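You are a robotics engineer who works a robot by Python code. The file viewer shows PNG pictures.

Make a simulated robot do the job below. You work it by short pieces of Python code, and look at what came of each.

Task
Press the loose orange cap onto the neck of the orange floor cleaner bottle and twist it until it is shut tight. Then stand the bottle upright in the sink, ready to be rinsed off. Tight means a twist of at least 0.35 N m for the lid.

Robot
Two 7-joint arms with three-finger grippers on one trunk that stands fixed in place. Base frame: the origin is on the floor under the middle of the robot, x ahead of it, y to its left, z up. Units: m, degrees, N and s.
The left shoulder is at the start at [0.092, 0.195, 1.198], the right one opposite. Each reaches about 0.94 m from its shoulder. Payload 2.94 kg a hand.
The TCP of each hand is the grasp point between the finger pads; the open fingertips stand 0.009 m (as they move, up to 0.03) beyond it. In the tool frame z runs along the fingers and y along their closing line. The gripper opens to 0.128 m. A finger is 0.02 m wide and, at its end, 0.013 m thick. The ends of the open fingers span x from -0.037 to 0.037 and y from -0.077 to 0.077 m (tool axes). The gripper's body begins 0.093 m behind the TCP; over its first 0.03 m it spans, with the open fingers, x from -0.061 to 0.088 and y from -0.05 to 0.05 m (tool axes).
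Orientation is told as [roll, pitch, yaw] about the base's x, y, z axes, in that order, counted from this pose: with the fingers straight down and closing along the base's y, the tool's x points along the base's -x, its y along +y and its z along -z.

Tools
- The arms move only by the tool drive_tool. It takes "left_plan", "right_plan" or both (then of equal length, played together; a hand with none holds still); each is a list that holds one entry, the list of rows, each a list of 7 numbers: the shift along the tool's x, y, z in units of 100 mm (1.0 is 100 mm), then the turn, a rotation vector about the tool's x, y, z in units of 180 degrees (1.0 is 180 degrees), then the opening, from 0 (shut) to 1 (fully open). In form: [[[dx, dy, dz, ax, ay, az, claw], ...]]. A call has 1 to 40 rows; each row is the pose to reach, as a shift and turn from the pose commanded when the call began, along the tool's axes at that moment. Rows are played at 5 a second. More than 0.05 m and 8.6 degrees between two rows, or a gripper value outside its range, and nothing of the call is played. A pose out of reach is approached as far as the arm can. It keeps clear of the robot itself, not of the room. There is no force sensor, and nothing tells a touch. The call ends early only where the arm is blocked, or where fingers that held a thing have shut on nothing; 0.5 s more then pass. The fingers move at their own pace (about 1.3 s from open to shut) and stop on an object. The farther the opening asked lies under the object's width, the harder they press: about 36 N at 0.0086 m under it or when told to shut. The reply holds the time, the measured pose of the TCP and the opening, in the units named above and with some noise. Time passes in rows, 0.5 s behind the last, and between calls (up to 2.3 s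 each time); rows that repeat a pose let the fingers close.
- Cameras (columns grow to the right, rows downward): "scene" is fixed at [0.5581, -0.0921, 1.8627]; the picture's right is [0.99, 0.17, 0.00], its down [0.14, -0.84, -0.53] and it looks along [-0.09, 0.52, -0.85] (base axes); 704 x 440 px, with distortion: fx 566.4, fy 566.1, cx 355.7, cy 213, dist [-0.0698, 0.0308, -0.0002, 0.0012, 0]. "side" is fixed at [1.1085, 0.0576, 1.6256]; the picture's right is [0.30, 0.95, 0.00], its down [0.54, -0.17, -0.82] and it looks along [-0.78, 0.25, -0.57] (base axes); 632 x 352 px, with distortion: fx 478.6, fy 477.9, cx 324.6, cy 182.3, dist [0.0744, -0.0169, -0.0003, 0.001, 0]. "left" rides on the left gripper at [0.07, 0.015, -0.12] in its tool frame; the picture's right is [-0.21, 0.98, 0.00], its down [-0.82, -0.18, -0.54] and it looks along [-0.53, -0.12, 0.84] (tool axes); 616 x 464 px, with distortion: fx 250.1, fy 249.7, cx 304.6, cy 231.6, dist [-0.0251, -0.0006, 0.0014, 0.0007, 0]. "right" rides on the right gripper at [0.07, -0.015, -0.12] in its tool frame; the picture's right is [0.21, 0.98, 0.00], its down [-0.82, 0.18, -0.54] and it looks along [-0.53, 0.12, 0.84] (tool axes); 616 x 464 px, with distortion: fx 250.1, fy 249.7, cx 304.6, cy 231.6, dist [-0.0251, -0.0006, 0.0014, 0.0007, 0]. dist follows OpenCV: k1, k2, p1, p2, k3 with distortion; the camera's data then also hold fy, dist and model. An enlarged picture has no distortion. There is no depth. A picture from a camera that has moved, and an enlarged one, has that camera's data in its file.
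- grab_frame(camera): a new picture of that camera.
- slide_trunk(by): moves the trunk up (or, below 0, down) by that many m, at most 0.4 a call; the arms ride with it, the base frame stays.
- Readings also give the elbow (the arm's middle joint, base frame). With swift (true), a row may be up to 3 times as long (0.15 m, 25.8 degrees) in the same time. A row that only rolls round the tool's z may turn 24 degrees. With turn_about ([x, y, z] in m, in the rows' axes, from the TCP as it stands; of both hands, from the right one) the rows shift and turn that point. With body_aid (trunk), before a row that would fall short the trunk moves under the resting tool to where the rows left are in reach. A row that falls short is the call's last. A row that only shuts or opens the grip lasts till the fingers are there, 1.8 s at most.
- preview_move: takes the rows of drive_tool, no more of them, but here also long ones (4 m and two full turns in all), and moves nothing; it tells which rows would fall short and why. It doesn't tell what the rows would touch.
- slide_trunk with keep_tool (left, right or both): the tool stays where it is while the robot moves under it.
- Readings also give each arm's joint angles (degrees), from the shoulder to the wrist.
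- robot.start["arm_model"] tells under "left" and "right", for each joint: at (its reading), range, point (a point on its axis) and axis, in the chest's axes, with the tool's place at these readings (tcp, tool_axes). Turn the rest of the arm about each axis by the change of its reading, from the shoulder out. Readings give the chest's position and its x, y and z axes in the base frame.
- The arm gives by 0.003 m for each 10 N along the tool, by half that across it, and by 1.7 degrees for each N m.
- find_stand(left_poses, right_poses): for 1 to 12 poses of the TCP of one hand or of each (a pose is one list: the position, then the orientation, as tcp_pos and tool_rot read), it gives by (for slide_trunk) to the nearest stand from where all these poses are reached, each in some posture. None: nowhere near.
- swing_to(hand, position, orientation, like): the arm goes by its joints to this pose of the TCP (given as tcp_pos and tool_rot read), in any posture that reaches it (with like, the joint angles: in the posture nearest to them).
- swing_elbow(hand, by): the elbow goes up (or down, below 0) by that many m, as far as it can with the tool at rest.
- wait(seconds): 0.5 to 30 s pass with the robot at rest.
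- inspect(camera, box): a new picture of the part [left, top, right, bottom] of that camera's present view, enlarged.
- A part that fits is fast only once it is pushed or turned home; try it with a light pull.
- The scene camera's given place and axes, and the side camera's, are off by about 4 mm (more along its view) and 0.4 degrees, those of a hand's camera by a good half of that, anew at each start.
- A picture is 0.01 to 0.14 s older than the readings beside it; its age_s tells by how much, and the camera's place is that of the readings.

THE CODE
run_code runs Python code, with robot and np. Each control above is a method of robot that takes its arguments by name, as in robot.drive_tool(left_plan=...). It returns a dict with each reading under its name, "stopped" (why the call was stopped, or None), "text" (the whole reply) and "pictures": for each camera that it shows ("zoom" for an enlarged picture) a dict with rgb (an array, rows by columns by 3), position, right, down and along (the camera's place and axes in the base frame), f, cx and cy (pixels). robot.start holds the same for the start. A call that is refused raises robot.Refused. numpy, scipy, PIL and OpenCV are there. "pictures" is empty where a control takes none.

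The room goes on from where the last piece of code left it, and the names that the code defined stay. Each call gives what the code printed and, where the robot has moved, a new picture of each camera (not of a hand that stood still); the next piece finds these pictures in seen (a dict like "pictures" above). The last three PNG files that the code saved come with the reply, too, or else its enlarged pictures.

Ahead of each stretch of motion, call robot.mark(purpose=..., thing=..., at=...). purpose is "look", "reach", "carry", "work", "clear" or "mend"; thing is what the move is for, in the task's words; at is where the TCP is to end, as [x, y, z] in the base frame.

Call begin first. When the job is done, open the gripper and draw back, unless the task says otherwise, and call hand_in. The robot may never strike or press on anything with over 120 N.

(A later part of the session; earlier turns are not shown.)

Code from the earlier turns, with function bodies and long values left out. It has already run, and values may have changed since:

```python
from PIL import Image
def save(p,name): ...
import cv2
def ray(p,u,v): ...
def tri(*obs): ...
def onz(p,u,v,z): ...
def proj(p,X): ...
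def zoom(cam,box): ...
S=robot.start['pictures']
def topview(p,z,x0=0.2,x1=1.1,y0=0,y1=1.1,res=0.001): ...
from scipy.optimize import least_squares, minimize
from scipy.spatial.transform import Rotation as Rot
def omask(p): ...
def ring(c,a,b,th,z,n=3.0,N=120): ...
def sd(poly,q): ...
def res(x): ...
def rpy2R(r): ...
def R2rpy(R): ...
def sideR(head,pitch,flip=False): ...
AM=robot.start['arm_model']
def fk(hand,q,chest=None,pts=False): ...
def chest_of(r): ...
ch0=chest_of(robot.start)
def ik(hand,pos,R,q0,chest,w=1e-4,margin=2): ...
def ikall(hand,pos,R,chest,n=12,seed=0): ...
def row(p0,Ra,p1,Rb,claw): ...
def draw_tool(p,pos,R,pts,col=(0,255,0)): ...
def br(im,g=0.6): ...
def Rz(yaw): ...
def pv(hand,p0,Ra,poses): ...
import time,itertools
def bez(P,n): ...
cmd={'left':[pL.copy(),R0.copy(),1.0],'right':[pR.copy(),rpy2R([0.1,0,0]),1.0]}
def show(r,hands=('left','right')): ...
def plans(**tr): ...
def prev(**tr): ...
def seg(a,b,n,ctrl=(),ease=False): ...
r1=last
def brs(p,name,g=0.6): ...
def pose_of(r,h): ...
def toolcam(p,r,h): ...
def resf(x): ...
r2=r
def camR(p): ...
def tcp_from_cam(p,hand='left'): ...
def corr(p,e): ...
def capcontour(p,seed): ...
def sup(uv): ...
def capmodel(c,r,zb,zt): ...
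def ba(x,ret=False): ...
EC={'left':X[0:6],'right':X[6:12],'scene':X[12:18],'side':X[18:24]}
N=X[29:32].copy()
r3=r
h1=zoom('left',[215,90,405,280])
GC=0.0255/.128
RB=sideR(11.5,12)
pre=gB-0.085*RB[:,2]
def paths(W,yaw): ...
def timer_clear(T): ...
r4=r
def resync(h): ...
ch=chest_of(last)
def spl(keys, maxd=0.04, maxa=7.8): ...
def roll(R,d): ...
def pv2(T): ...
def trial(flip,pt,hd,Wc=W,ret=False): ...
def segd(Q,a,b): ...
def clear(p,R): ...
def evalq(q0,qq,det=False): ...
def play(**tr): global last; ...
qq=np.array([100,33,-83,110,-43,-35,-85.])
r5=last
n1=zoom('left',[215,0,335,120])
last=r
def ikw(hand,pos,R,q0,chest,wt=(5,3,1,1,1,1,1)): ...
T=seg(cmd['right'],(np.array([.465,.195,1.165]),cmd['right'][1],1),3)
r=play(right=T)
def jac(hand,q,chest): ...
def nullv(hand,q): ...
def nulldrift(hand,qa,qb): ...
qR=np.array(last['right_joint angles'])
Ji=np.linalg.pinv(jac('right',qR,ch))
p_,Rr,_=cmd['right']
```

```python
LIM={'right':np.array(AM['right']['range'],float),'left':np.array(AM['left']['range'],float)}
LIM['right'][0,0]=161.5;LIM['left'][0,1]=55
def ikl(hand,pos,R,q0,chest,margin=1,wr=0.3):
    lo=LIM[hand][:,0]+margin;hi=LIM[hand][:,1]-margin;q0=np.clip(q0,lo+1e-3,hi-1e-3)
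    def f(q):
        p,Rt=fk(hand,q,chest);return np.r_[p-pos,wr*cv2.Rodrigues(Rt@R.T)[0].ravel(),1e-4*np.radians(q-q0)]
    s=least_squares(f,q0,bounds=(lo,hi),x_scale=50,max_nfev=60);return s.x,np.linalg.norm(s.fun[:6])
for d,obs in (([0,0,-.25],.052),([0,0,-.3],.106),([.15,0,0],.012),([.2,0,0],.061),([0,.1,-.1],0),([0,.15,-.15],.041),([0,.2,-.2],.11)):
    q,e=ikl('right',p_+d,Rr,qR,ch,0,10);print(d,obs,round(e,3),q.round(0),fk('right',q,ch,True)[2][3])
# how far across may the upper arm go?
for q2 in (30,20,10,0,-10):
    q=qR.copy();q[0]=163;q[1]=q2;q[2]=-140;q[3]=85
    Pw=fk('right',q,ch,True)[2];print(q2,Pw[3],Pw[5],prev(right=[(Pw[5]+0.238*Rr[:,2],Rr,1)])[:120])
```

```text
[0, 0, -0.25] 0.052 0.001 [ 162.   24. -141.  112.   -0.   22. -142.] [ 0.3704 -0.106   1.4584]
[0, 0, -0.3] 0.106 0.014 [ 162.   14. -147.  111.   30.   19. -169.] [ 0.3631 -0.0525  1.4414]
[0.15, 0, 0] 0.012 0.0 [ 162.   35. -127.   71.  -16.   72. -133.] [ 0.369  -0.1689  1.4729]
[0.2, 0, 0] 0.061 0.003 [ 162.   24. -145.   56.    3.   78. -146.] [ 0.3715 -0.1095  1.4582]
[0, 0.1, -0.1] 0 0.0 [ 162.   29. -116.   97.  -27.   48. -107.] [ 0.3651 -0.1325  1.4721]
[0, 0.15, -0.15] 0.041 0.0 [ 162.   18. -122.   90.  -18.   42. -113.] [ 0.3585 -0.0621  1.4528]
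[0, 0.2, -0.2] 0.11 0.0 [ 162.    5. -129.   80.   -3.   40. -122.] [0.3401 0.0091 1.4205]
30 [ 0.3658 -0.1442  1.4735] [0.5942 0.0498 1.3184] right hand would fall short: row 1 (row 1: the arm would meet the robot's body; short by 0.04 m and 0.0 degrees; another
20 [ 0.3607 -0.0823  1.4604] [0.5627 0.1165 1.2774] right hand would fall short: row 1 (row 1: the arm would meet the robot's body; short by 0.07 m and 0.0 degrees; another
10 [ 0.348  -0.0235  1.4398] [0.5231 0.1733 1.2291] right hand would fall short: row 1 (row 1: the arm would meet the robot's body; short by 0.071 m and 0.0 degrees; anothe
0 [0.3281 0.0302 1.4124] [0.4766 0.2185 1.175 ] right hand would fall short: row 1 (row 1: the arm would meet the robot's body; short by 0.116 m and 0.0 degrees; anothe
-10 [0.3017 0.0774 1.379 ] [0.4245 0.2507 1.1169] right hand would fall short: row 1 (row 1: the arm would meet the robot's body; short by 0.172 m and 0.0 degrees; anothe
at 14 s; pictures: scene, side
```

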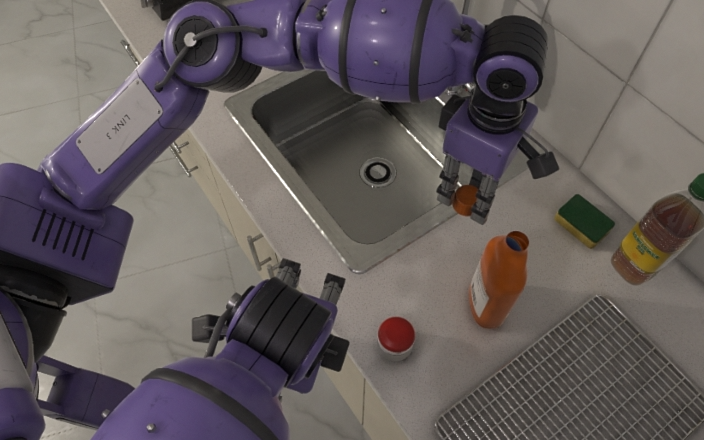

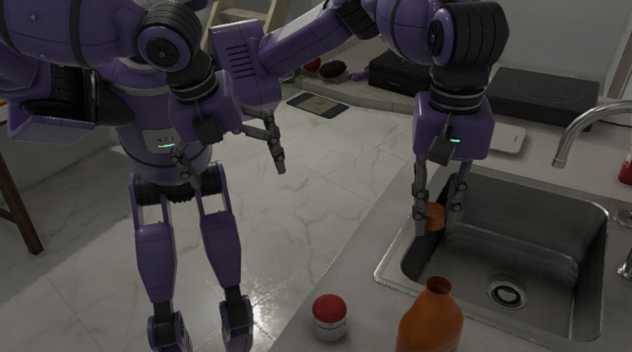

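```python
import re
def fails(txt):
    m=re.search(r'fall short: row ([\d, ]+)\(row \d+: ([^;]*);',txt)
    return ([int(a) for a in m.group(1).replace(' ','').split(',')],m.group(2)[-12:]) if m else ([],'')
def pat(T,**kw):
    f_,why=fails(robot.preview_move(**plans(right=T),**kw)['text']);return ''.join('X' if i+1 in f_ else '.' for i in range(len(T)))+' '+why
for ax in range(6):
  for sgn in (1,-1):
    v=np.zeros(6);v[ax]=sgn*(0.005 if ax<3 else np.radians(1.0))
    T=[(p_+v[:3]*k,Rot.from_rotvec(v[3:]*k).as_matrix()@Rr,1) for k in range(1,25)]
    print(ax,sgn,pat(T),np.degrees(Ji@v*24).round(0))
```

```text
0 1 ........................  [ -9.  -5.  -1. -21.  -1.   9. -13.]
0 -1 ........................  [ 9.  5.  1. 21.  1. -9. 13.]
1 1 ........................  [ -1. -18.   3. -13.   3.  -2.   4.]
1 -1 ........................  [ 1. 18. -3. 13. -3.  2. -4.]
2 1 ........................  [  6.   1.   5. -11.   8.  16.  -2.]
2 -1 ........................  [ -6.  -1.  -5.  11.  -8. -16.   2.]
3 1 ........................  [ -7.  15.   4.  13.  -0. -21.  -5.]
3 -1 ........................  [  7. -15.  -4. -13.   0.  21.   5.]
4 1 ........................  [-12.  -3.   5. -15.  17.  16. -10.]
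4 -1 ........................  [ 12.   3.  -5.  15. -17. -16.  10.]
5 1 ........................  [ -7.  -2.   7.  -6.   0.  10. -23.]
5 -1 ........................  [  7.   2.  -7.   6.  -0. -10.  23.]
at 14 s; pictures: scene, side
```

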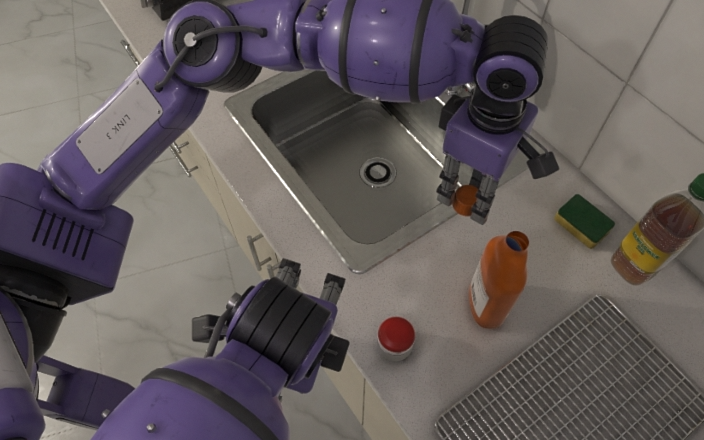

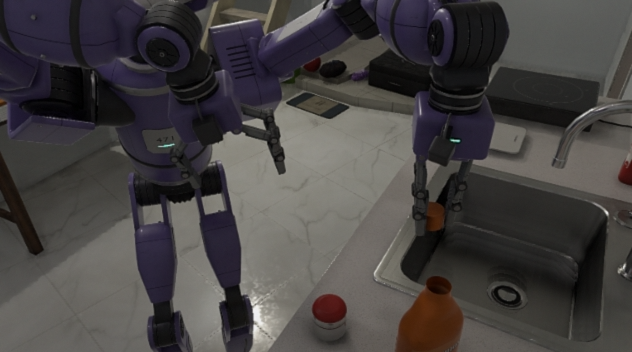

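```python
for d in ([.25,0,0],[0,0,-.3],[0,.2,-.2],[0,-.3,-.2],[0,-.4,0],[.2,-.3,0],[0.1,0.1,-.3]):
    T=[(p_+np.array(d)*k/40,Rr,1) for k in range(1,41)];s_=pat(T);k=s_.find('X')
    q=None
    if k>0: q,e=ikl('right',T[k-1][0],Rr,qR,ch,0,10)
    print(d,s_,None if q is None else q.round(0))
for n_ in (22,40):
    TD=seg(cmd['right'],(pre,RB,1),n_,ctrl=(pre-0.12*RB[:,2]+[0,-.02,.04],));s_=pat(TD);k=s_.find('X');q=qR
    for p,R,c in TD[:k]: q,e=ikl('right',p,R,q,ch,0,10)
    print(s_,q.round(0))
TJ=[(*fk('right',qR+(qq-qR)*s,ch),1.0) for s in np.linspace(0,1,41)[1:]];s_=pat(TJ);k=s_.find('X');q=qR
for p,R,c in TJ[:k]: q,e=ikl('right',p,R,q,ch,0,10)
print(s_,q.round(0))
```

```text
[0.25, 0, 0] ..............................XXXXXXXXXX robot's body [ 162.   27. -139.   60.   -4.   76. -142.]
[0, 0, -0.3] ..............................X...XXXXXX robot's body [ 162.   28. -137.  112.  -13.   25. -130.]
[0, 0.2, -0.2] ........................XXXXXXXXXXXXXXXX robot's body [ 162.   25. -118.   94.  -24.   45. -109.]
[0, -0.3, -0.2] ........................................  None
[0, -0.4, 0] ........................................  None
[0.2, -0.3, 0] ........................................  None
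[0.1, 0.1, -0.3] ......................XXXXXXXXXXXXXXXXXX robot's body [ 162.   26. -133.   95.  -11.   41. -129.]
.............XXXXXXXXX robot's body [ 167.   19. -136.  115.   -8.  -39.  -49.]
........................XXXXXXXXXXXXXXXX robot's body [ 167.   18. -136.  115.   -7.  -40.  -48.]
.....X....X..X..XXXXXXXXXXXXXXXXXXXXXXXX robot's body [ 162.   45. -113.  104.  -25.   48. -110.]
at 14 s; pictures: scene, side
```

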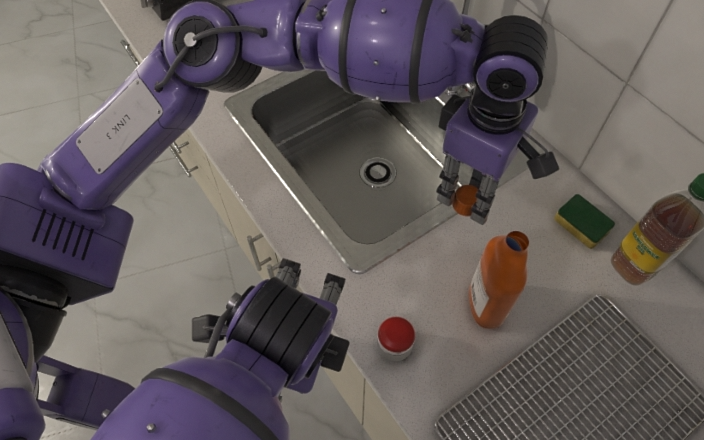

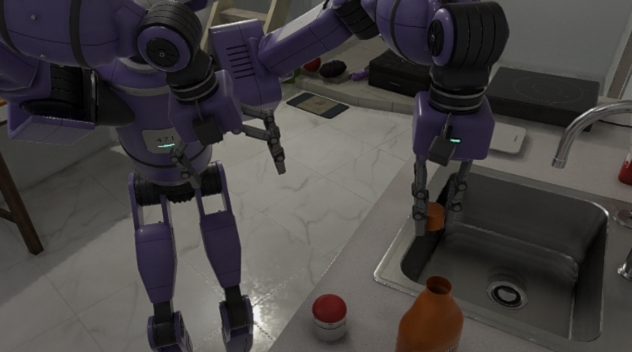

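```python
def jpath(qs,ns):
    T=[]
    for a,b,n in zip(qs[:-1],qs[1:],ns):
        a,b=np.array(a,float),np.array(b,float);T+=[(*fk('right',a+(b-a)*s,ch),1.0) for s in np.linspace(0,1,n+1)[1:]]
    return T
for q2 in (30,38,49.5,65,80,95):
    qa=qR.copy();qa[1]=q2;qb=qa.copy();qb[0]=100;qb[3]=60;qb[1]=min(q2,60)
    T=jpath([qR,qa,qb],[10,30]);q=qR;m=''
    for p,R,c in T:
        q,e=ikl('right',p,R,q,ch,0);m+='X' if e>.003 or q[1]<25 else '.'
    print(q2,pat(T));print('  ',m,'model')
```

```text
30 .............X.XXXXXXXXXXXXXXXXXXXXXXXXX robot's body
   ...............XXXXXXXXXXXXXXXXXXXXXXXXX model
38 .................X.XXXXXXXXXXXXXXXXXXXXX robot's body
   ...................XXXXXXXXXXXXXXXXXXXXX model
49.5 ..................X..XXXXXXXXXXXXXXXXXXX robot's body
   .....................XXXXXXXXXXXXXXXXXXX model
65 ...................X.XXXXXXXXXXXXXXXXXXX robot's body
   .....................XXXXXXXXXXXXXXXXXXX model
80 ....................XXXXXXXXXXXXXXXXXXXX robot's body
   .....................XXXXXXXXXXXXXXXXXXX model
95 .....................XXXXXXXXXXXXXXXXXXX robot's body
   ......................XXXXXXXXXXXXXXXXXX model
at 14 s; pictures: scene, side
```

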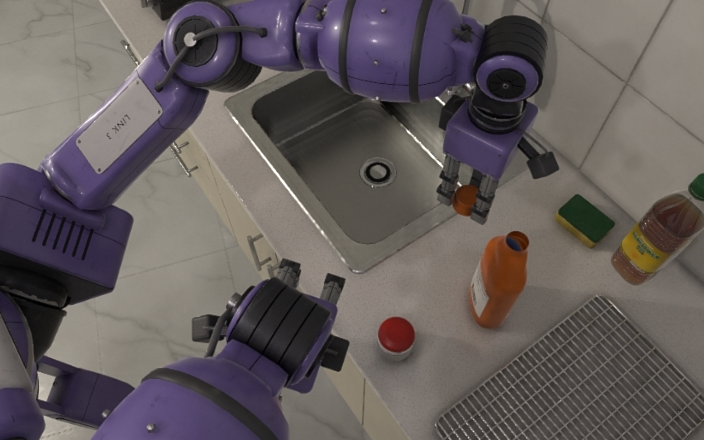

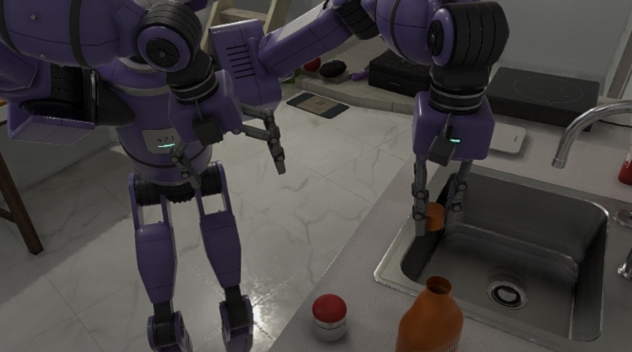

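```python
def fs(p,R):
    t=robot.find_stand(left_poses=[[*map(float,p),*map(float,R2rpy(R))]])['text'];v=t.split(':')[1].strip();return None if v=='None' else float(v)
t0=time.time()
for z in (1.2,1.0,0.8,0.6):
    out=[]
    for x in np.arange(0.80,1.2,0.025):
        out.append(fs([x,0.195,z],sideR(0,5)))
    print(z,out,round(time.time()-t0))
```

```text
1.2 [0.0, 0.0, 0.0, 0.0, 0.0, 0.0, 0.0, None, None, None, None, None, None, None, None, None] 2
1.0 [0.0, 0.0, -0.1, -0.1, -0.1, -0.2, -0.2, -0.1, None, None, None, None, None, None, None, None] 4
0.8 [-0.1, -0.2, -0.2, -0.3, -0.3, -0.3, -0.3, -0.3, -0.3, None, None, None, None, None, None, None] 6
0.6 [-0.3, -0.3, -0.3, -0.4, -0.4, -0.4, -0.4, -0.4, -0.4, -0.4, None, None, None, None, None, None] 8
at 14 s; pictures: scene, side
```

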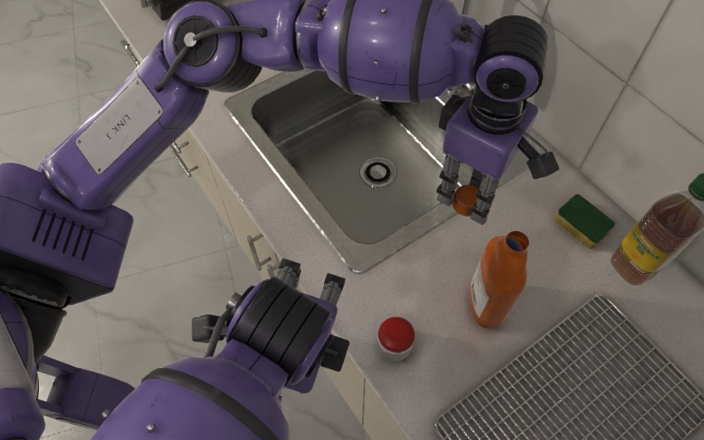

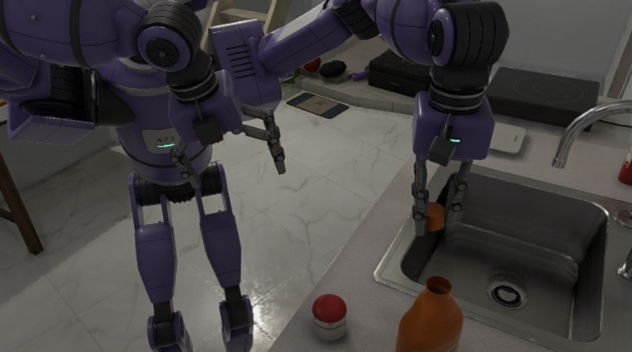

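```python
LIM['right'][1,0]=27
def chest_model(by,kx=0.2,kb=45,kz=1.0):
    return ch0[0]+[-kx*by,0,kz*by],Rot.from_euler('y',27.6-kb*by,degrees=True).as_matrix()
for kx,kb in ((0.1,20),(0.2,45)):
  for by in (-.15,-.2,-.25,-.3,-.35,-.4):
    c_=chest_model(by,kx,kb);o=[]
    for hd in (101.5,85):
      for pt in (10,25,40):
        R=sideR(hd,pt);q,e=ikl('right',np.array([N[0],N[1],1.02])-0.02*R[:,2],R,np.array([163,30,-120,70,-30,40,-90.]),c_,1,3);o.append(round(e,3))
    print(kx,kb,by,o,q.round(0))
```

```text
0.1 20 -0.15 [np.float64(0.16), np.float64(0.139), np.float64(0.136), np.float64(0.106), np.float64(0.088), np.float64(0.092)] [ 163.   28. -133.   71.   23.   39.  -73.]
0.1 20 -0.2 [np.float64(0.128), np.float64(0.115), np.float64(0.118), np.float64(0.072), np.float64(0.061), np.float64(0.074)] [ 163.   28. -129.   65.   14.   44.  -64.]
0.1 20 -0.25 [np.float64(0.103), np.float64(0.096), np.float64(0.107), np.float64(0.044), np.float64(0.041), np.float64(0.062)] [ 163.   28. -123.   58.    5.   49.  -56.]
0.1 20 -0.3 [np.float64(0.083), np.float64(0.084), np.float64(0.102), np.float64(0.022), np.float64(0.029), np.float64(0.058)] [ 163.   28. -116.   51.   -4.   55.  -49.]
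0.1 20 -0.35 [np.float64(0.069), np.float64(0.08), np.float64(0.105), np.float64(0.008), np.float64(0.025), np.float64(0.062)] [ 163.   28. -107.   45.  -14.   61.  -43.]
0.1 20 -0.4 [np.float64(0.064), np.float64(0.082), np.float64(0.114), np.float64(0.003), np.float64(0.029), np.float64(0.072)] [163.  28. -96.  41. -25.  67. -38.]
0.2 45 -0.15 [np.float64(0.127), np.float64(0.109), np.float64(0.108), np.float64(0.074), np.float64(0.058), np.float64(0.065)] [ 163.   28. -129.   68.   15.   39.  -67.]
0.2 45 -0.2 [np.float64(0.087), np.float64(0.077), np.float64(0.085), np.float64(0.032), np.float64(0.024), np.float64(0.042)] [ 163.   28. -121.   60.    1.   44.  -56.]
0.2 45 -0.25 [np.float64(0.054), np.float64(0.054), np.float64(0.071), np.float64(0.0), np.float64(0.001), np.float64(0.028)] [ 163.   28. -111.   53.  -13.   51.  -46.]
0.2 45 -0.3 [np.float64(0.031), np.float64(0.04), np.float64(0.067), np.float64(0.0), np.float64(0.0), np.float64(0.026)] [163.  28. -97.  48. -28.  58. -38.]
0.2 45 -0.35 [np.float64(0.018), np.float64(0.038), np.float64(0.072), np.float64(0.0), np.float64(0.0), np.float64(0.034)] [166.  28. -90.  45. -35.  64. -33.]
0.2 45 -0.4 [np.float64(0.016), np.float64(0.046), np.float64(0.084), np.float64(0.0), np.float64(0.0), np.float64(0.046)] [169.  28. -83.  42. -42.  70. -30.]
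at 14 s; pictures: none, as the robot has not moved
```

```python
tg=(np.array([.465,.195,1.165]),cmd['right'][1],1)
for n_ in (3,4,5,6,9,12,15,30): print(n_,pat(seg(cmd['right'],tg,n_)))
for kw in ({'body_aid':'trunk'},):
    try: print(robot.preview_move(**plans(right=[(np.array([.70,.3,1.02]),sideR(80,12),1)]),**kw)['text'])
    except Exception as ex: print(kw,repr(ex))
def simik(hand,q,T,chest):
    q=np.array(q,float);out=[];rg=np.array(AM[hand]['range'])
    for item in T:
        p,R=item[0],item[1];c_=item[3] if len(item)>3 else chest
        for it in range(8):
            p0,Ra=fk(hand,q,c_);e=np.r_[p-p0,cv2.Rodrigues(R@Ra.T)[0].ravel()]
            if np.linalg.norm(e)<1e-4: break
            J=jacf(hand,q,c_);dq=J.T@np.linalg.solve(J@J.T+1e-4*np.eye(6),e)
            hit=((q>=rg[:,1]-1e-6)&(dq>0))|((q<=rg[:,0]+1e-6)&(dq<0))
            if hit.any(): J[:,hit]=0;dq=J.T@np.linalg.solve(J@J.T+1e-4*np.eye(6),e)
            q=np.clip(q+np.degrees(dq),rg[:,0],rg[:,1])
        out.append(np.r_[q,np.linalg.norm(e)])
    return np.array(out)
def jacf(hand,q,chest):
    m=AM[hand];R=np.eye(3);t=np.zeros(3);P=[];A=[]
    for i in range(7):
        a=np.array(m['axis'][i]);p=np.array(m['point'][i]);P.append(R@p+t);A.append(R@a)
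        Ri=cv2.Rodrigues(a*np.radians(q[i]-m['at'][i]))[0];t=t+R@(p-Ri@p);R=R@Ri
    pos=R@np.array(m['tcp'])+t;A=np.array(A);cR=chest[1]
    return np.vstack([cR@np.cross(A,pos-np.array(P)).T,cR@A.T])
for flip in (False,True):
  for hd in (60,80):
    T=seg(cmd['right'],(np.array([.60,.17,1.38]),sideR(hd,12,flip),1),20)
    print(flip,hd);print(simik('right',qR,T,ch)[3::4].round(0))
```

```text
3 ... 
4 .... 
5 ..... 
6 ...... 
9 ......... 
12 ............ 
15 ............... 
30 .............................. 
right hand would fall short: row 1 (row 1: the arm would meet the robot's body; short by 0.313 m and 89.0 degrees; another posture of the arm reaches the last pose; with body_aid the robot looks for a place from which the rows are in reach)
False 60
[[ 158.   55. -105.  100.  -27.   57.  -95.    0.]
 [ 157.   60. -106.  100.  -20.   47.  -86.    0.]
 [ 157.   63. -107.  103.  -14.   32.  -74.    0.]
 [ 161.   63. -111.  106.   -8.   14.  -61.    0.]
 [ 168.   59. -118.  108.    2.   -4.  -48.    0.]]
False 80
[[ 157.   53. -104.   97.  -26.   62.  -99.    0.]
 [ 154.   56. -103.   93.  -17.   58.  -92.    0.]
 [ 151.   59. -102.   91.   -8.   49.  -84.    0.]
 [ 150.   61. -101.   93.   -1.   37.  -76.    0.]
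 [ 150.   61. -101.   95.    7.   23.  -67.    0.]]
True 60
[[ 165.   52. -105.  106.  -46.   57. -110.    0.]
 [ 167.   56. -105.  109.  -58.   47. -115.    0.]
 [ 167.   59. -106.  111.  -71.   36. -120.    0.]
 [ 166.   61. -108.  112.  -89.   22. -121.    0.]
 [ 157.   62. -103.  108. -116.   10. -115.    0.]]
True 80
[[ 162.   54. -103.  106.  -45.   56. -114.    0.]
 [ 160.   59. -100.  108.  -53.   46. -126.    0.]
 [ 155.   63.  -95.  108.  -59.   36. -143.    0.]
 [ 143.   64.  -84.  104.  -58.   29. -168.    0.]
 [  80.    1.   28.   99. -130.  106. -172.    0.]]
at 14 s; pictures: scene, side
```

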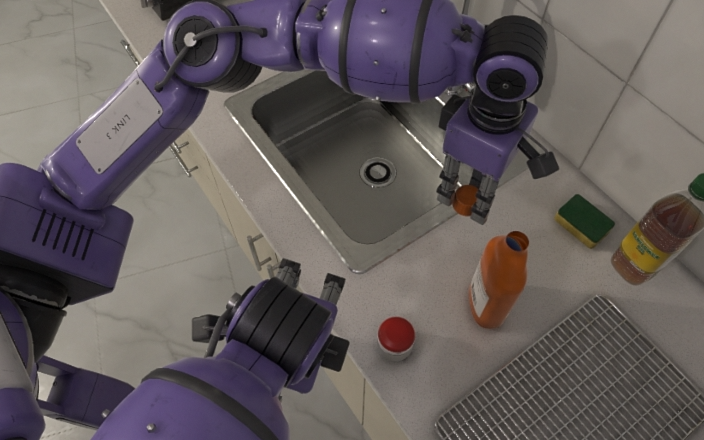

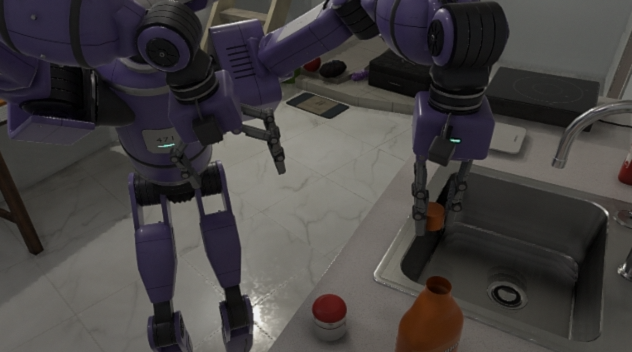

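```python
qLn=np.array(last['left_joint angles'])
for Wx,Wy in ((.48,.27),(.52,.25),(.52,.29),(.56,.24),(.56,.27)):
  for zr in (1.09,1.12,1.15):
    ql,el=ikl('left',np.array([Wx,Wy,zr+.175]),Rz(120),qLn,ch,1,3)
    s_=''
    for hd in (50,65):
        R=sideR(hd,20);q,e=ikl('right',np.array([Wx,Wy,zr])-0.012*R[:,2],R,np.array([163,30,-125,110,0,-30,-50.]),ch,1,3);s_+=' | %s %.3f'%(q.round(0),e)
    print(Wx,Wy,zr,ql.round(0),round(el,3),s_)
```

```text
0.48 0.27 1.09 [  4. 133.  48.  96. 130. -99. 157.] 0.0  | [ 163.   28. -123.  130.    7.  -55.  -35.] 0.031 | [ 163.   28. -132.  126.  -21.  -45.  -20.] 0.012
0.48 0.27 1.12 [   6.  136.   46.   92.  133. -102.  155.] 0.0  | [ 163.   28. -120.  129.   10.  -54.  -38.] 0.008 | [ 163.   31. -128.  126.  -18.  -42.  -24.] 0.000
0.48 0.27 1.15 [   5.  137.   51.   87.  133. -106.  154.] 0.0  | [ 163.   31. -117.  128.   14.  -52.  -42.] 0.000 | [ 163.   36. -124.  126.  -13.  -36.  -30.] 0.000
0.52 0.25 1.09 [ -5. 139.  53.  88. 130. -98. 155.] 0.0  | [ 163.   28. -129.  127.   -1.  -52.  -29.] 0.018 | [ 163.   28. -138.  122.  -31.  -44.  -10.] 0.005
0.52 0.25 1.12 [  -5.  140.   56.   84.  131. -102.  154.] 0.0  | [ 163.   29. -126.  126.    3.  -49.  -33.] 0.000 | [ 163.   33. -134.  122.  -29.  -38.  -15.] 0.000
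0.52 0.25 1.15 [  -6.  142.   59.   79.  131. -106.  153.] 0.0  | [ 163.   34. -122.  126.    8.  -46.  -39.] 0.000 | [ 163.   38. -129.  122.  -24.  -32.  -21.] 0.000
0.52 0.29 1.09 [ -3. 136.  49.  87. 129. -99. 150.] 0.0  | [ 163.   28. -125.  124.    5.  -49.  -34.] 0.042 | [ 163.   28. -133.  120.  -26.  -40.  -14.] 0.027
0.52 0.29 1.12 [  -1.  138.   50.   83.  130. -102.  149.] 0.0  | [ 163.   28. -122.  122.    8.  -47.  -37.] 0.019 | [ 163.   28. -131.  117.  -24.  -37.  -16.] 0.003
0.52 0.29 1.15 [  -1.  140.   51.   77.  131. -106.  147.] 0.0  | [ 163.   28. -120.  120.   12.  -45.  -40.] 0.000 | [ 163.   32. -127.  117.  -20.  -32.  -21.] 0.000
0.56 0.24 1.09 [-12. 144.  57.  79. 130. -98. 152.] 0.0  | [ 163.   28. -134.  122.   -7.  -47.  -23.] 0.016 | [ 163.   28. -142.  117.  -40.  -42.   -1.] 0.009
0.56 0.24 1.12 [ -11.  146.   59.   74.  130. -102.  150.] 0.0  | [ 163.   30. -131.  121.   -4.  -44.  -27.] 0.000 | [ 163.   32. -139.  116.  -39.  -36.   -4.] 0.000
0.56 0.24 1.15 [ -19.  146.   74.   69.  124. -110.  152.] 0.0  | [ 163.   35. -126.  121.    2.  -41.  -35.] 0.000 | [ 163.   37. -134.  116.  -36.  -30.   -9.] 0.000
0.56 0.27 1.09 [-11. 142.  54.  78. 129. -98. 148.] 0.0  | [ 163.   28. -130.  120.   -3.  -45.  -27.] 0.033 | [ 163.   28. -138.  115.  -36.  -39.   -4.] 0.024
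0.56 0.27 1.12 [ -10.  144.   56.   74.  129. -102.  147.] 0.0  | [ 163.   28. -128.  118.    0.  -43.  -30.] 0.009 | [ 163.   28. -137.  113.  -36.  -36.   -4.] 0.000
0.56 0.27 1.15 [ -10.  146.   57.   68.  130. -106.  145.] 0.0  | [ 163.   31. -125.  117.    5.  -40.  -35.] 0.000 | [ 163.   33. -132.  113.  -33.  -30.   -9.] 0.000
at 14 s; pictures: none, as the robot has not moved
```

```python
def simc(hand,q,T,chest):
    q=np.array(q,float);out=[];rg=np.array(AM[hand]['range'],float);push=0
    if hand=='right': rg[0,0]=161.5
    for item in T:
        p,R=item[0],item[1];c_=item[3] if len(item)>3 else chest
        for it in range(12):
            p0,Ra=fk(hand,q,c_);e=np.r_[p-p0,cv2.Rodrigues(R@Ra.T)[0].ravel()]
            if np.linalg.norm(e)<2e-4: break
            J=jacf(hand,q,c_);dq=np.degrees(J.T@np.linalg.solve(J@J.T+1e-4*np.eye(6),e))
            hit=(q+dq>rg[:,1])|(q+dq<rg[:,0])
            if hit.any():
                if q[0]+dq[0]<rg[0,0] and it==0: push+=rg[0,0]-q[0]-dq[0]
                fix=np.where(hit,np.clip(q+dq,rg[:,0],rg[:,1])-q,0);e2=e-J@np.radians(fix);J[:,hit]=0;dq=fix+np.degrees(J.T@np.linalg.solve(J@J.T+1e-4*np.eye(6),e2))
            q=np.clip(q+dq*min(1,15/np.abs(dq).max()),rg[:,0],rg[:,1])
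        out.append(np.r_[q,1000*np.linalg.norm(e),push])
    return np.array(out)
def seq(hdH,ptH,hdG,ptG,hdW,by=-0.3,Hh=(.62,.10,1.36),ctrl=()):
    H=(np.array(Hh),sideR(hdH,ptH),1)
    A=seg(cmd['right'],H,16,ctrl=ctrl)
    Bq=[(H[0]+[0,0,b],H[1],1,chest_model(b)) for b in np.linspace(0,by,9)[1:]]
    RG=sideR(hdG,ptG);g=np.array([N[0],N[1],1.02])-0.005*RG[:,2];c_=chest_model(by)
    Cq=[(*t,c_) for t in seg(Bq[-1],(g-0.09*RG[:,2],RG,1),4)+seg((g-0.09*RG[:,2],RG,1),(g,RG,1),4)]
    Wk=(np.array([.52,.23,1.15]),sideR(hdW,ptG),1)
    D=[(*t,c_) for t in seg((g,RG,1),Wk,8,ctrl=(g+[0,0,.1],))]
    E=[(*Wk,chest_model(b)) for b in np.linspace(by,0,13)[1:]]
    return simc('right',qR,A+Bq+Cq+D+E,ch)
for args in ((55,25,85,18,45),(55,25,85,18,60),(55,25,85,18,95)):
    print(args);print(seq(*args)[3::4].round(0))
```

```text
(55, 25, 85, 18, 45)
[[ 162.   57. -110.  101.  -25.   55.  -92.    0.    2.]
 [ 163.   63. -114.  102.  -19.   43.  -76.    0.    2.]
 [ 169.   64. -122.  104.  -14.   27.  -56.    0.    2.]
 [ 170.   65. -119.  105.  -54.   16.    8.    0.    2.]
 [ 170.   70. -106.  110.  -76.   26.   28.    0.    2.]
 [ 170.   74.  -94.  115.  -86.   35.   37.    0.    2.]
 [ 162.   45. -105.   70.    3.   36.  -64.    0.   30.]
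 [ 162.   31. -110.   59.   12.   35.  -69.    0.   33.]
 [ 170.   42.  -98.   82.  -68.   20.   18.    0.   33.]
 [ 170.   50.  -71.  112. -110.   64.   73.    0.   33.]
 [ 162.   50.  -80.  122. -125.   59.   87.    0.   36.]
 [ 162.   46. -101.  128. -146.   52.  110.    0.   50.]
 [ 162.   34. -118.  127. -164.   53.  135.   21.   67.]]
(55, 25, 85, 18, 60)
[[ 162.   57. -110.  101.  -25.   55.  -92.    0.    2.]
 [ 163.   63. -114.  102.  -19.   43.  -76.    0.    2.]
 [ 169.   64. -122.  104.  -14.   27.  -56.    0.    2.]
 [ 170.   65. -119.  105.  -54.   16.    8.    0.    2.]
 [ 170.   70. -106.  110.  -76.   26.   28.    0.    2.]
 [ 170.   74.  -94.  115.  -86.   35.   37.    0.    2.]
 [ 162.   45. -105.   70.    3.   36.  -64.    0.   30.]
 [ 162.   31. -110.   59.   12.   35.  -69.    0.   33.]
 [ 170.   41. -101.   78.  -32.   20.  -19.    0.   33.]
 [ 170.   57.  -76.  111.  -98.   44.   56.    0.   33.]
 [ 162.   57.  -86.  121. -120.   36.   74.    0.   37.]
 [ 162.   52. -107.  125. -157.   30.  111.    0.   57.]
 [ 162.   45. -112.  126. -164.   32.  123.   90.   99.]]
(55, 25, 85, 18, 95)
[[ 162.   57. -110.  101.  -25.   55.  -92.    0.    2.]
 [ 163.   63. -114.  102.  -19.   43.  -76.    0.    2.]
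 [ 169.   64. -122.  104.  -14.   27.  -56.    0.    2.]
 [ 170.   65. -119.  105.  -54.   16.    8.    0.    2.]
 [ 170.   70. -106.  110.  -76.   26.   28.    0.    2.]
 [ 170.   74.  -94.  115.  -86.   35.   37.    0.    2.]
 [ 162.   45. -105.   70.    3.   36.  -64.    0.   30.]
 [ 162.   31. -110.   59.   12.   35.  -69.    0.   33.]
 [ 169.   36. -110.   62.   13.   42.  -65.    0.   33.]
 [ 170.   58.  -90.   94.  -14.   35.  -39.    0.   33.]
 [ 162.   58.  -98.  102.    0.   26.  -61.    0.   39.]
 [ 162.   51. -120.  105.   47.   27. -111.    0.   58.]
 [ 162.   32. -145.  103.   82.   49. -142.    0.   76.]]
at 14 s; pictures: none, as the robot has not moved
```

```python
Hh=np.array([.655,.185,1.365]);RH=sideR(85,18)
a=cmd['right'];TR=seg(a,(a[0]+[0.01,0,.085],roll(a[1],22),1),6)
sim=simc('right',qR,TR,ch);print(sim.round(1))
qH,e=ikl('right',Hh,RH,np.array([165,45,-125,80,15,30,-70.]),ch,3.5);print(qH.round(1),e)
for s in np.linspace(0,1,6):
    p,R=fk('right',sim[-1,:7]+(qH-sim[-1,:7])*s,ch);print(p.round(3),R[:,2].round(2))
cmd['left'][0]=tcp_from_cam(robot.grab_frame(camera='left')['pictures']['left'])[0]
TL=seg(cmd['left'],(np.array([.47,.46,1.31]),Rz(150),GC),6)
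t=prev(left=TL,right=TR);print(t);assert t.startswith('every') and e<1e-3
robot.mark(purpose='mend',thing='orange floor cleaner bottle: new way in for the right arm',at=Hh.tolist())
r=play(left=TL,right=TR);show(r);assert not r['stopped']
try:
    r=robot.swing_to(hand='right',position=Hh.tolist(),orientation=R2rpy(RH).tolist(),like=qH.tolist());last=r;cmd['right']=[Hh.copy(),RH,1.0];print(r['text'])
except robot.Refused as ex: print(ex)
```

```text
[[ 162.7   49.5 -106.1  101.6  -33.5   65.6 -100.8    0.     0. ]
 [ 164.    49.4 -106.4   99.8  -32.    67.3  -98.1    0.     0. ]
 [ 165.2   49.2 -106.8   98.   -30.6   69.   -95.4    0.     0. ]
 [ 166.4   48.9 -107.2   96.1  -29.2   70.7  -92.7    0.     0. ]
 [ 167.6   48.5 -107.6   94.1  -27.8   72.5  -89.9    0.     0. ]
 [ 168.7   48.1 -108.1   91.9  -26.5   74.3  -87.2    0.     0. ]]
[ 165.4   41.7 -137.7   74.1   47.8   48.8  -92.3] 3.166809760873601e-09
[0.45  0.12  1.285] [-0.12  0.28 -0.95]
[0.458 0.148 1.289] [-0.24  0.44 -0.86]
[0.484 0.173 1.303] [-0.28  0.62 -0.73]
[0.528 0.191 1.322] [-0.23  0.78 -0.59]
[0.587 0.196 1.344] [-0.1   0.89 -0.44]
[0.655 0.185 1.365] [ 0.08  0.95 -0.31]
every row is in reach
t 15.7 stopped None
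  left [0.4722, 0.4567, 1.3082] [-0.1, 0.2, 150.2] 0.0288 [17.2, 124.4, 33.0, 76.8, 119.6, -113.5, 161.1] | cmd [0.47, 0.46, 1.31] [0.0, 0.0, 150.0]
  right [0.4497, 0.1199, 1.2851] [10.9, 14.1, -27.9] 0.1279 [161.6, 49.6, -97.3, 91.8, -33.7, 78.0, -80.8] | cmd [0.4498, 0.1198, 1.2848] [10.8, 13.8, -27.9]
clock: 18.1
left_tcp_pos: [0.4725, 0.4566, 1.3087]
left_tool_rot: [-0.1, 0.3, 150.2]
left_opening: 0.0288
left_joint angles: [17.0, 124.4, 33.0, 76.8, 119.6, -113.3, 161.1]
left_elbow: [0.1711, 0.4882, 1.3985]
right_tcp_pos: [0.6553, 0.1849, 1.3651]
right_tool_rot: [0.1, 72.0, -95.0]
right_opening: 0.1279
right_joint angles: [161.1, 45.2, -128.1, 74.1, 36.5, 44.7, -86.2]
right_elbow: [0.3646, -0.24, 1.4724]
trunk travel left (down, up): [-0.416, 0.131]
chest position: [0.0528, -0.0003, 1.2091]
chest axes: [[0.8864, 0.0, -0.463], [0.0, 1.0, 0.0], [0.463, 0.0, 0.8864]]
at 18 s; pictures: scene, right, left, side
```

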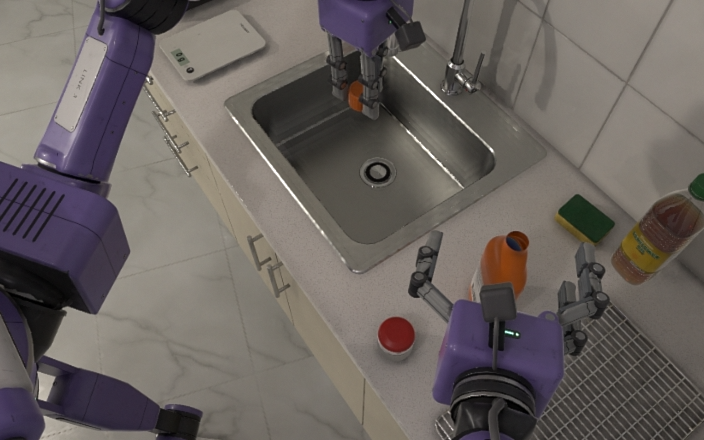

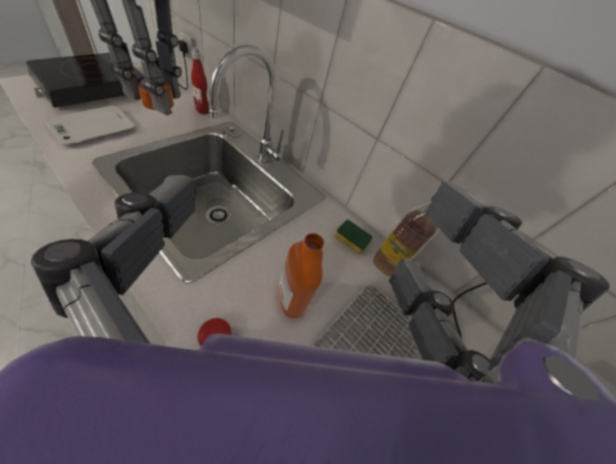

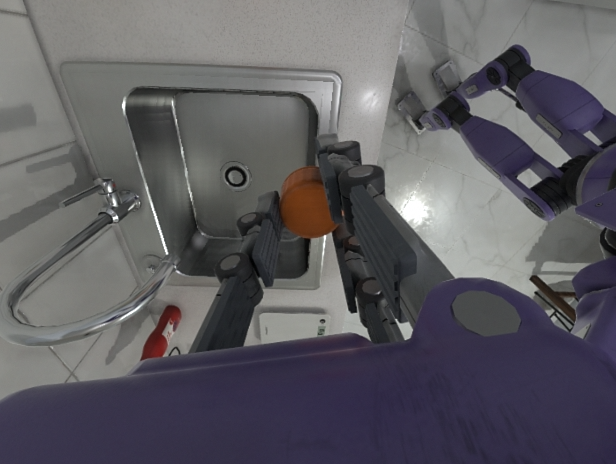

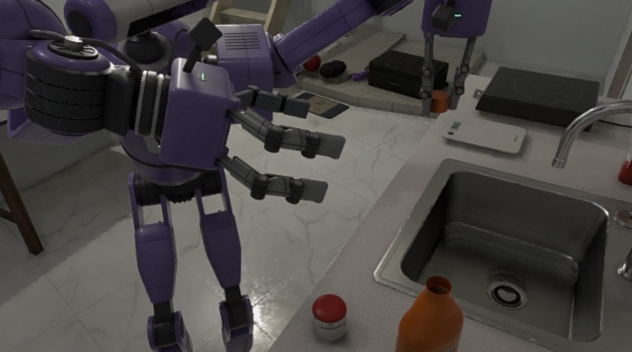

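```python
S4=dict(seen);r6=last
m1=zoom('left',[50,50,350,330]);m2=zoom('right',[255,220,350,330]);m3=zoom('right',[190,30,310,240])
qR=np.array(last['right_joint angles']);qb=qR.copy();qb[0]=100;qb[3]=60
T=jpath([qR,qb],[40]);q=qR;m=''
for p,R,c in T:
    q,e=ikl('right',p,R,q,ch,0);m+='X' if e>.003 or q[1]<25 else '.'
print(pat(T));print(m,'model')
```

```text
....XXXXXXXXXXXXXXXXXXXXXXXXXXXXXXXXXXXX robot's body
.....XXXXXXXXXXXXXXXXXXXXXXXXXXXXXXXXXXX model
at 18 s; pictures: scene, side, 402_zoom.png, 403_zoom.png, 404_zoom.png
```

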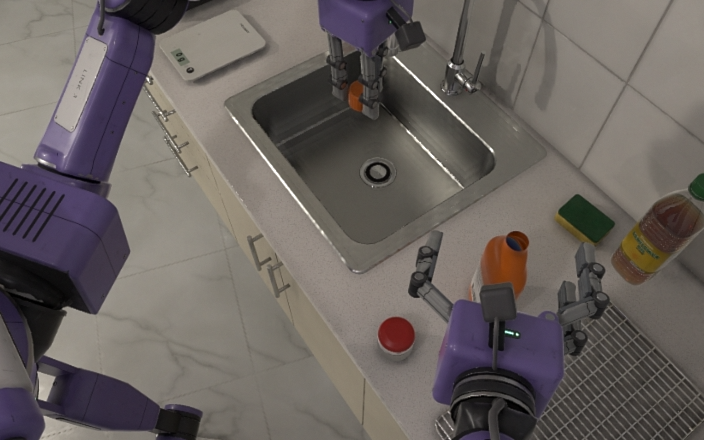

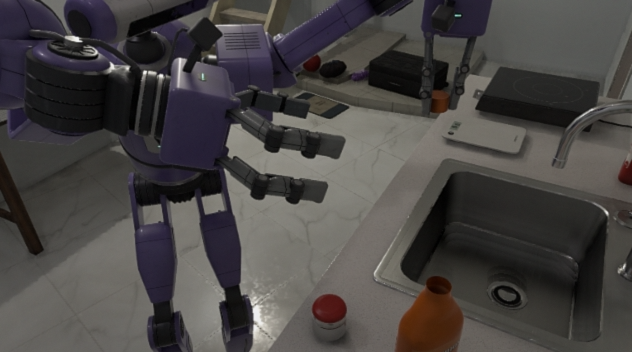

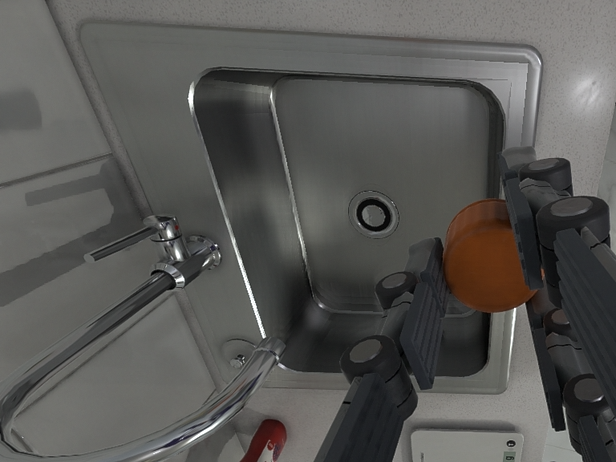

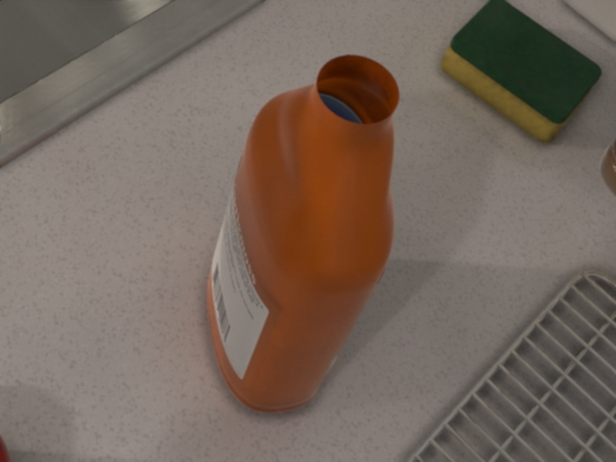

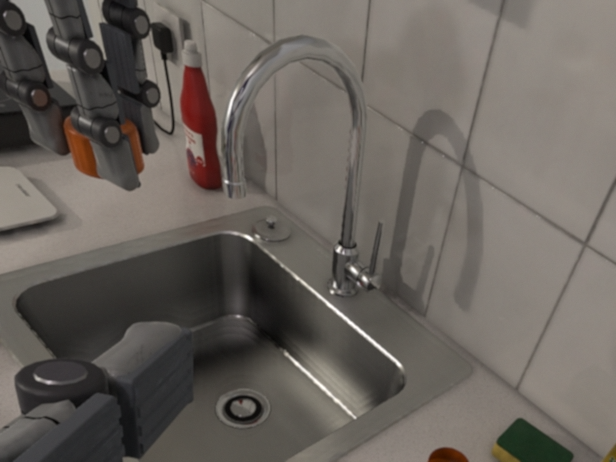

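```python
robot.mark(purpose='reach',thing='orange floor cleaner bottle',at=[float(N[0]),float(N[1]),1.02])
r=robot.slide_trunk(by=-0.27);last=r;print(r['text'])
resync('left');resync('right');ch=chest_of(r);print('bow',np.degrees(np.arcsin(ch[1][0,2])))
qR=np.array(last['right_joint angles'])
for hd in (101.5,95,90,85,80):
  for pt in (8,18):
    R=sideR(hd,pt);g=np.array([N[0],N[1],1.02])-0.008*R[:,2];q,e=ikl('right',g,R,qR,ch,0.1,3);print(hd,pt,q.round(0),round(e,3),pat(seg(cmd['right'],(g,R,1),12)))
```

```text
clock: 21.9
left_tcp_pos: [0.4709, 0.4568, 1.0404]
left_tool_rot: [-0.2, 0.0, 150.1]
left_opening: 0.0284
left_joint angles: [76.2, 130.2, -9.8, 89.5, 124.3, -113.6, 162.6]
left_elbow: [0.1726, 0.494, 1.1265]
right_tcp_pos: [0.6538, 0.1843, 1.0957]
right_tool_rot: [0.6, 71.9, -94.6]
right_opening: 0.1279
right_joint angles: [167.3, 59.4, -103.8, 89.6, -4.1, 31.2, -57.3]
right_elbow: [0.4364, -0.3135, 1.1536]
trunk travel left (down, up): [-0.146, 0.401]
chest position: [0.1128, -0.0003, 0.9413]
chest axes: [[0.7349, 0.0, -0.6782], [0.0, 1.0, 0.0], [0.6782, 0.0, 0.7349]]
bow 42.70314431754852
101.5 8 [ 162.   27. -127.   53.   50.   59. -100.] 0.03 ..X..X..X.XX robot's body
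101.5 18 [ 162.   27. -121.   49.   30.   58.  -86.] 0.03 ........X.XX robot's body
95 8 [ 162.   27. -126.   55.   51.   50. -101.] 0.006 ...X..X..X.X robot's body
95 18 [ 162.   27. -119.   51.   28.   50.  -83.] 0.008 ..........X. robot's body
90 8 [ 162.   29. -123.   61.   52.   42. -103.] 0.0 ...X..X...X. robot's body
90 18 [ 163.   29. -118.   56.   26.   42.  -81.] 0.0 ............ 
85 8 [ 162.   32. -117.   67.   50.   31. -105.] 0.0 ....X.X..X.. robot's body
85 18 [ 162.   32. -111.   62.   16.   32.  -74.] 0.0 ............ 
80 8 [ 162.   35. -114.   73.   53.   22. -109.] 0.0 ....X.X..X.X robot's body
80 18 [ 164.   33. -112.   68.   17.   24.  -72.] 0.0 ............
at 22 s; pictures: scene, right, left, side
```

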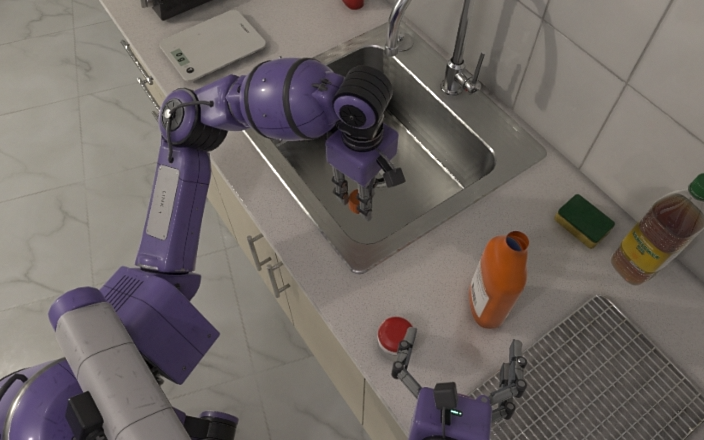

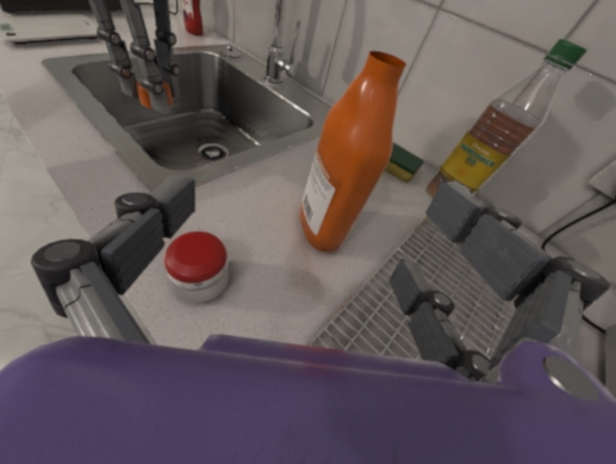

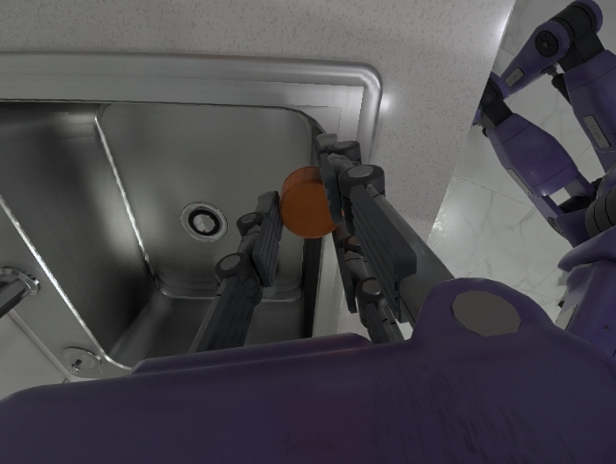

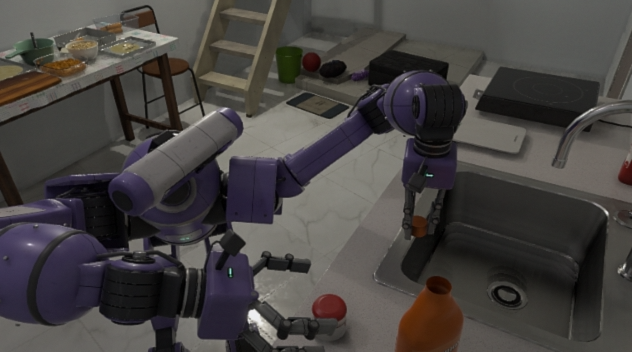

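```python
S5=dict(seen);r7=last
u1=zoom('right',[270,40,440,260]);u2=zoom('left',[215,90,405,280]);u3=zoom('right',[110,45,200,120]);u4=zoom('left',[80,90,290,310])
u5=zoom('scene',[440,220,560,340])
def C_(k,p): return corr(p,EC[k])
def overlay(p,rings,col=(0,255,0),g=0.7):
    im=br(p['rgb'],g).copy()
    for P in rings: cv2.polylines(im,[(proj(p,P)*8).round().astype(np.int32)],True,col,1,cv2.LINE_AA,3)
    return im
def tile(ims,name,cols=2):
    H=max(i.shape[0] for i in ims);Wd=max(i.shape[1] for i in ims);ims=[cv2.copyMakeBorder(i,0,H-i.shape[0],0,Wd-i.shape[1],0) for i in ims]
    while len(ims)%cols: ims.append(np.zeros_like(ims[0]))
    Image.fromarray(np.vstack([np.hstack(ims[i:i+cols]) for i in range(0,len(ims),cols)])).save(name)
th=np.radians(101.5)
BR=[ring(N,.0488,.0305,th,z,2.82) for z in (.915,1.066)]+[ring(N,.0168,.0168,0,N[2],2)]
pr,Rr=tcp_from_cam(S5['right'],'right')
FR=[pr+np.array([[x0,y,.0085],[x1,y,.0085],[x1,y,-.019],[x0,y,-.019]])@Rr.T for x0,x1,y in((.017,.0365,.064),(-.017,-.0365,.064),(-.0097,.0097,-.064))]
tile([overlay(C_('right',u1),BR),overlay(C_('right',m2),BR),overlay(C_('left',n1),BR),overlay(C_('right',S5['right']),FR)],'a.png')
tile([br(h1['rgb']),br(u2['rgb']),br(u3['rgb']),br(u4['rgb'])],'b.png')
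```

```text
at 22 s; pictures: a.png, b.png
```

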